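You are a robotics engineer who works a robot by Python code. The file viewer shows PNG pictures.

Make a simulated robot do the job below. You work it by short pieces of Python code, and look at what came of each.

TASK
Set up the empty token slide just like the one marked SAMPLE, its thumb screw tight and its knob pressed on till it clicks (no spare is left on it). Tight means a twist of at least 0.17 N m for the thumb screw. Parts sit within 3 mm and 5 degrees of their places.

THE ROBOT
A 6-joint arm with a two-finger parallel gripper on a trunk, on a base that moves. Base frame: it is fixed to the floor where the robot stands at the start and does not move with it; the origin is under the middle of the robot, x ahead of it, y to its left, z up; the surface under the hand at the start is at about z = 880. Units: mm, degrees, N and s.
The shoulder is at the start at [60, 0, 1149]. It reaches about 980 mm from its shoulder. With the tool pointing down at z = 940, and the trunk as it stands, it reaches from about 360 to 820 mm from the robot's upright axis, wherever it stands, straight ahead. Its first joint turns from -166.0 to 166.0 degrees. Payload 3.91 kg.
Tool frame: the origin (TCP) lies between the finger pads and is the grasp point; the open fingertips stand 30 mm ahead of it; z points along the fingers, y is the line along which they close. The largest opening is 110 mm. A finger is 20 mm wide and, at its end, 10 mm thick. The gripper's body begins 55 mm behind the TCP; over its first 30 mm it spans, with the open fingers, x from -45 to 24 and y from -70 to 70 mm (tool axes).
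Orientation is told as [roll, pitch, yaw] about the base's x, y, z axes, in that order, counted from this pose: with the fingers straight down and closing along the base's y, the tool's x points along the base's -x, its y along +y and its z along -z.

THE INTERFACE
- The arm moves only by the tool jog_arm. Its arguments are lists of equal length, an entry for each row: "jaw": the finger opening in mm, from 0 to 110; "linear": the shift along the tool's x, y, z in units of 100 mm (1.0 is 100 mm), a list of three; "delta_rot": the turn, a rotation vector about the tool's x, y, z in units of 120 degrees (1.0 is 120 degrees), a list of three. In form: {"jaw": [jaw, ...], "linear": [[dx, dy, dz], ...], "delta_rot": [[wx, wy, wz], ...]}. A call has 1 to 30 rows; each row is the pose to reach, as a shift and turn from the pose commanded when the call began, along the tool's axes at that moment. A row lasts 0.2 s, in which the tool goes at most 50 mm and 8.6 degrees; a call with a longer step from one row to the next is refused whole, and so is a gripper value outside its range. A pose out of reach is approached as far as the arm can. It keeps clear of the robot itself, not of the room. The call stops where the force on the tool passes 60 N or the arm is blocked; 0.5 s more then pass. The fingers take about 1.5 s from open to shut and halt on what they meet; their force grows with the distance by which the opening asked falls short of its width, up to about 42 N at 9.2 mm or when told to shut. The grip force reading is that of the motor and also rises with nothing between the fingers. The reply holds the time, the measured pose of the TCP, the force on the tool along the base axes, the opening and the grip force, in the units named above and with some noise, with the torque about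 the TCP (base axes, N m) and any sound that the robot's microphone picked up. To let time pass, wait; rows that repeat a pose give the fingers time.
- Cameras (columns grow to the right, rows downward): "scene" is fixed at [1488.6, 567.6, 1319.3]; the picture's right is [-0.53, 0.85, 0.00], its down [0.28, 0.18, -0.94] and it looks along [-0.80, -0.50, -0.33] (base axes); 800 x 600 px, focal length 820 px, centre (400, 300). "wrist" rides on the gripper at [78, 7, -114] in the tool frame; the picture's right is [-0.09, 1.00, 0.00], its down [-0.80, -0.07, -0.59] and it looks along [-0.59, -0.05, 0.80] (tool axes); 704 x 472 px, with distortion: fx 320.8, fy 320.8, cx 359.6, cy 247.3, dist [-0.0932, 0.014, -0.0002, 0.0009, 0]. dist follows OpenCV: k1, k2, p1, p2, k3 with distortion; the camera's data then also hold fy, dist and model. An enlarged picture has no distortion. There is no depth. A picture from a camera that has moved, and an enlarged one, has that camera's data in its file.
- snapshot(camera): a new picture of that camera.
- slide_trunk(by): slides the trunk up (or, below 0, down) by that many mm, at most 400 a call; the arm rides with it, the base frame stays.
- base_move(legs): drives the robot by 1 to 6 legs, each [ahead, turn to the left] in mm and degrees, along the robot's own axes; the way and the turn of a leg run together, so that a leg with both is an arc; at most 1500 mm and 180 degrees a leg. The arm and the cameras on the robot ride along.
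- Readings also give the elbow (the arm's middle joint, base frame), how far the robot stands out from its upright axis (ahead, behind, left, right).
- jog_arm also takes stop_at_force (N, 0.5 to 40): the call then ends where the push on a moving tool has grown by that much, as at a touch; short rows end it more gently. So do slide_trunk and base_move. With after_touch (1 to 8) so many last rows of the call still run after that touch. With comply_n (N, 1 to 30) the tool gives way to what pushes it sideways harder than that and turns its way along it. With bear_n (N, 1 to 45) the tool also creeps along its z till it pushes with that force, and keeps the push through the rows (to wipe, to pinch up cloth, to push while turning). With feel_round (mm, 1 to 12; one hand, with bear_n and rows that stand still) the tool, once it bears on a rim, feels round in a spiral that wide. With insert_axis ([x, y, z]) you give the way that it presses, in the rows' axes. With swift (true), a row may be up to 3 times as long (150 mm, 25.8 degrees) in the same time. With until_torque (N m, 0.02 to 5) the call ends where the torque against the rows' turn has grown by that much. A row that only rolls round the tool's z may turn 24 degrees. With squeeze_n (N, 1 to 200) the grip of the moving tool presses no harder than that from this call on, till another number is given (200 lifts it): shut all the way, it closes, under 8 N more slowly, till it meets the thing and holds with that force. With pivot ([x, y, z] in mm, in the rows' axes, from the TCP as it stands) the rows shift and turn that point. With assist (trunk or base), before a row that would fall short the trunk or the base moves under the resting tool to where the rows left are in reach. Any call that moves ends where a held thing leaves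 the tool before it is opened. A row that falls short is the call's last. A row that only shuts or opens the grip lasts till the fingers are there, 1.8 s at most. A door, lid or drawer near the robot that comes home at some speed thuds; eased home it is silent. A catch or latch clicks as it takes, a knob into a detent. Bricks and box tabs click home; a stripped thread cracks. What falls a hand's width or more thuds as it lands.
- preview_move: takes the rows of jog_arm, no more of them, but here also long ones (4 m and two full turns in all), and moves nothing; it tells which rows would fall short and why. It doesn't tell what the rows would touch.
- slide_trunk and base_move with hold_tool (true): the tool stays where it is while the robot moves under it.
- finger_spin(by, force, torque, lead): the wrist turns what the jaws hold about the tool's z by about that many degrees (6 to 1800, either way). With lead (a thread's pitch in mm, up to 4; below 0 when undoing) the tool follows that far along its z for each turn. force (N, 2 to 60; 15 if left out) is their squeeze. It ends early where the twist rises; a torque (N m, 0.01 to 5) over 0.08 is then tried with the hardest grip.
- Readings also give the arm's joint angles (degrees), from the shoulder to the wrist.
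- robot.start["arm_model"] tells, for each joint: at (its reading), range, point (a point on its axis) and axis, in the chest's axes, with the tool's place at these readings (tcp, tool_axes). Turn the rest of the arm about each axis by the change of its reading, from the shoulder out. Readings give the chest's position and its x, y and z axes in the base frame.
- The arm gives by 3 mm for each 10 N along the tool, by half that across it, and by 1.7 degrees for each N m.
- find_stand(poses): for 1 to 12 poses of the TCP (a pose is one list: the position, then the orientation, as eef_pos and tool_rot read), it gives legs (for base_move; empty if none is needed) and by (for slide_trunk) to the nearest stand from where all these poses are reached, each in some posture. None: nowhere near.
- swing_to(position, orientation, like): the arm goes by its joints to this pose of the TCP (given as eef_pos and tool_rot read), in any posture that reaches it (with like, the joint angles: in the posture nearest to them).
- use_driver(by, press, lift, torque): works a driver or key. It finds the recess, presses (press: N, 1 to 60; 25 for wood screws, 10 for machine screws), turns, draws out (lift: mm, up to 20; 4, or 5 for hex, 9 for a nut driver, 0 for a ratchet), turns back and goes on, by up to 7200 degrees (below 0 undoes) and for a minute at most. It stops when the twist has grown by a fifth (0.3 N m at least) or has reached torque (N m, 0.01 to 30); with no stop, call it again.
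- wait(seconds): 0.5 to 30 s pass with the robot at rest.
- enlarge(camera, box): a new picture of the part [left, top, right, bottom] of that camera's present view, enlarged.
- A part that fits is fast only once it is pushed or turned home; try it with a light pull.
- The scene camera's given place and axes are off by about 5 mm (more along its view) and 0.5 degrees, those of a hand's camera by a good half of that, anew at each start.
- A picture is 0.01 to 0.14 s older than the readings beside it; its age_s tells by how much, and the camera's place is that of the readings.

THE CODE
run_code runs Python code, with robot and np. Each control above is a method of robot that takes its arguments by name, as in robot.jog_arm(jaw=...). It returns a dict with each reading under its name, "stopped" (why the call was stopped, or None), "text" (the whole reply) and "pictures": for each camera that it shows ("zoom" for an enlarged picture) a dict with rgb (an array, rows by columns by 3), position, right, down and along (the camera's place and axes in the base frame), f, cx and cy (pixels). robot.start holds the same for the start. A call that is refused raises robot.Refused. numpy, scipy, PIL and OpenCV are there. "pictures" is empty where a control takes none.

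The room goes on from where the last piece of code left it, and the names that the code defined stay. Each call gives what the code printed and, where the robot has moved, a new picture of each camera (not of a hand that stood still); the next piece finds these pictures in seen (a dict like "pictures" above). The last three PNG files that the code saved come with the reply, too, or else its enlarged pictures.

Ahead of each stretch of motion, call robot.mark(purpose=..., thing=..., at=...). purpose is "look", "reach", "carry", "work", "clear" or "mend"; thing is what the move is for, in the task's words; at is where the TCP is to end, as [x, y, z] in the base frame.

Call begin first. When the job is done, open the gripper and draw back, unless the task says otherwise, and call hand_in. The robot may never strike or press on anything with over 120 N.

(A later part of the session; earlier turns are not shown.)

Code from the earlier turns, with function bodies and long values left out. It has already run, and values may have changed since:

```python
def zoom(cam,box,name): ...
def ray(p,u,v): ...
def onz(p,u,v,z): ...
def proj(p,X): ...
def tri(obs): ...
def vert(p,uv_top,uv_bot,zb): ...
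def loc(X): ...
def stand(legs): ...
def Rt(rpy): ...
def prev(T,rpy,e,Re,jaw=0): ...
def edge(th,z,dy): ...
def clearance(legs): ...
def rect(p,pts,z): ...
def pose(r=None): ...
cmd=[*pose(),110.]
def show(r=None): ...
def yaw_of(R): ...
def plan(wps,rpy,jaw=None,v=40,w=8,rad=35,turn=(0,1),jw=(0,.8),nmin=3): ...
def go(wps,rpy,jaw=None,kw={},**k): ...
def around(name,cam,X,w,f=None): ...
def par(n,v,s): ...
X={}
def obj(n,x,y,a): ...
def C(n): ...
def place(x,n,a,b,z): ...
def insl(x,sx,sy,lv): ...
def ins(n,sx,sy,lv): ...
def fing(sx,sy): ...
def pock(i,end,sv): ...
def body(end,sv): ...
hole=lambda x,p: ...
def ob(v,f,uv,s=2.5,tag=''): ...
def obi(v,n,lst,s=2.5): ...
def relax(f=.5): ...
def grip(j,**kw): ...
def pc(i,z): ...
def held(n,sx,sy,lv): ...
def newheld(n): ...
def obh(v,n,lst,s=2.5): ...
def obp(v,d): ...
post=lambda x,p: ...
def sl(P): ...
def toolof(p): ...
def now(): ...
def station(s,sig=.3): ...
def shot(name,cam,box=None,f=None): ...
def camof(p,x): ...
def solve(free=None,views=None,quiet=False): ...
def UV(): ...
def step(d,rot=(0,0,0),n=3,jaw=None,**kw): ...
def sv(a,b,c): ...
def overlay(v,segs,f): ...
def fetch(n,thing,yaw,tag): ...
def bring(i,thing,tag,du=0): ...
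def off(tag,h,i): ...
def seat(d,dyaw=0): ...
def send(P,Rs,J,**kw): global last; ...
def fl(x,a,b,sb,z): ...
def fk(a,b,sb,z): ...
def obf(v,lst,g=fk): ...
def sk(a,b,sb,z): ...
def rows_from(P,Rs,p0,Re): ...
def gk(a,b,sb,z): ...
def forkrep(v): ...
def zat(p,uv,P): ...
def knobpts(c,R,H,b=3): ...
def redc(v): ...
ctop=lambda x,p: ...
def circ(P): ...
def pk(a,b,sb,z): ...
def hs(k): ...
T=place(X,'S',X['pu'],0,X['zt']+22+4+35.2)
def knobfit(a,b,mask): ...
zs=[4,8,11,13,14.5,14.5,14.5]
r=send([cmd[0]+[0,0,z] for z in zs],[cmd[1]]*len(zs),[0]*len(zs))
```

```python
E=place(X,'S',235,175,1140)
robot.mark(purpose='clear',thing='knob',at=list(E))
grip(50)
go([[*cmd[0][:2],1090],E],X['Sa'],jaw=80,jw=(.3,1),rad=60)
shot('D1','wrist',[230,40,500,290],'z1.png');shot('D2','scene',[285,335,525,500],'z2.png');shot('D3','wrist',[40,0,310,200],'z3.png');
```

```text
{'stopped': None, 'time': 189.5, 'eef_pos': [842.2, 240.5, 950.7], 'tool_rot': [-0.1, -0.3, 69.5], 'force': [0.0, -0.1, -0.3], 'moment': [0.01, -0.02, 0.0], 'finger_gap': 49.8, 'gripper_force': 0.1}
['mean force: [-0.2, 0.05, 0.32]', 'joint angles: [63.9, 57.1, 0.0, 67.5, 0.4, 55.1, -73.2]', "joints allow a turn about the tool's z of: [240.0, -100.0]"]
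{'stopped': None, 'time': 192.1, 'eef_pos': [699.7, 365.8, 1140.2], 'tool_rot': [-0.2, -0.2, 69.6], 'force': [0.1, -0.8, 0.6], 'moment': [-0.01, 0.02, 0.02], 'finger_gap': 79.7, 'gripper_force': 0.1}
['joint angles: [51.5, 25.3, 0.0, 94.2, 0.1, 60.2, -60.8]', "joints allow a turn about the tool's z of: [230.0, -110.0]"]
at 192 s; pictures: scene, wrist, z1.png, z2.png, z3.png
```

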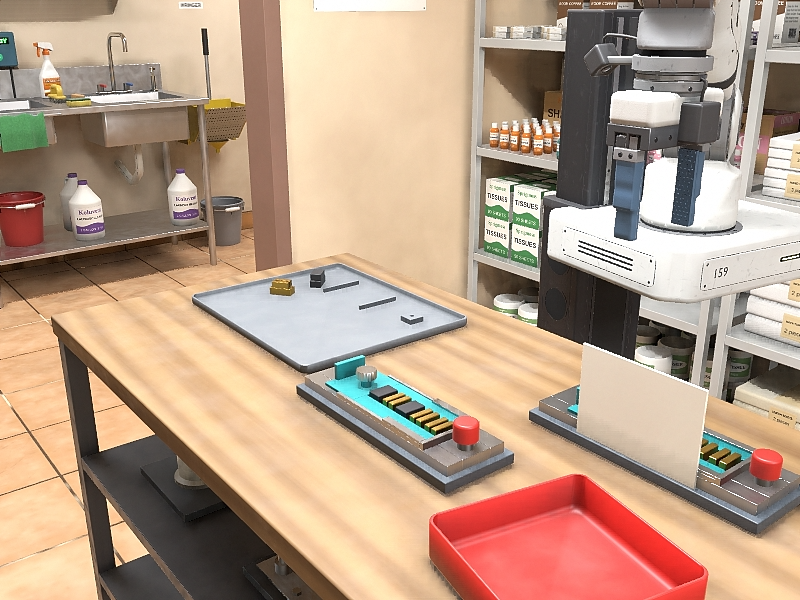

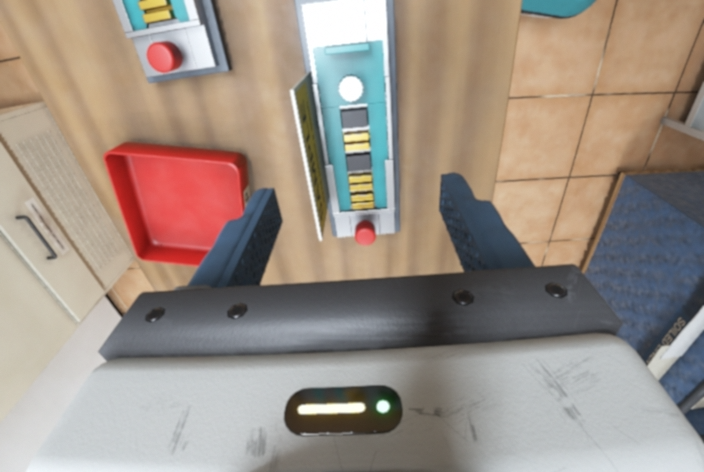

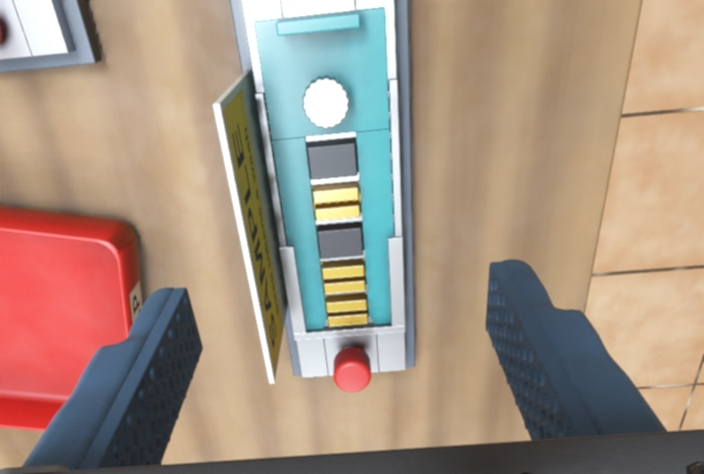

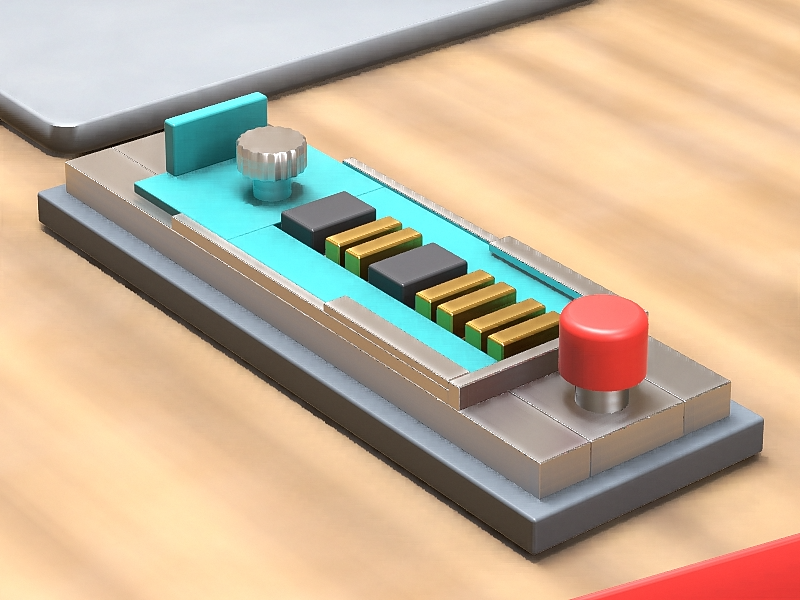

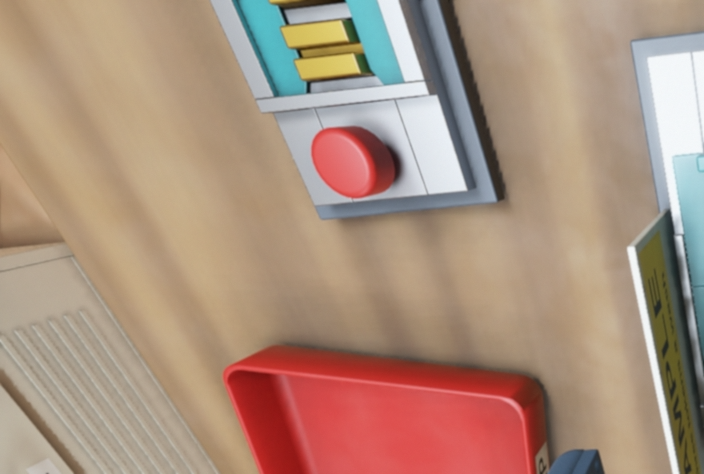

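Request:
hand_in()

```text
Handed in.
```

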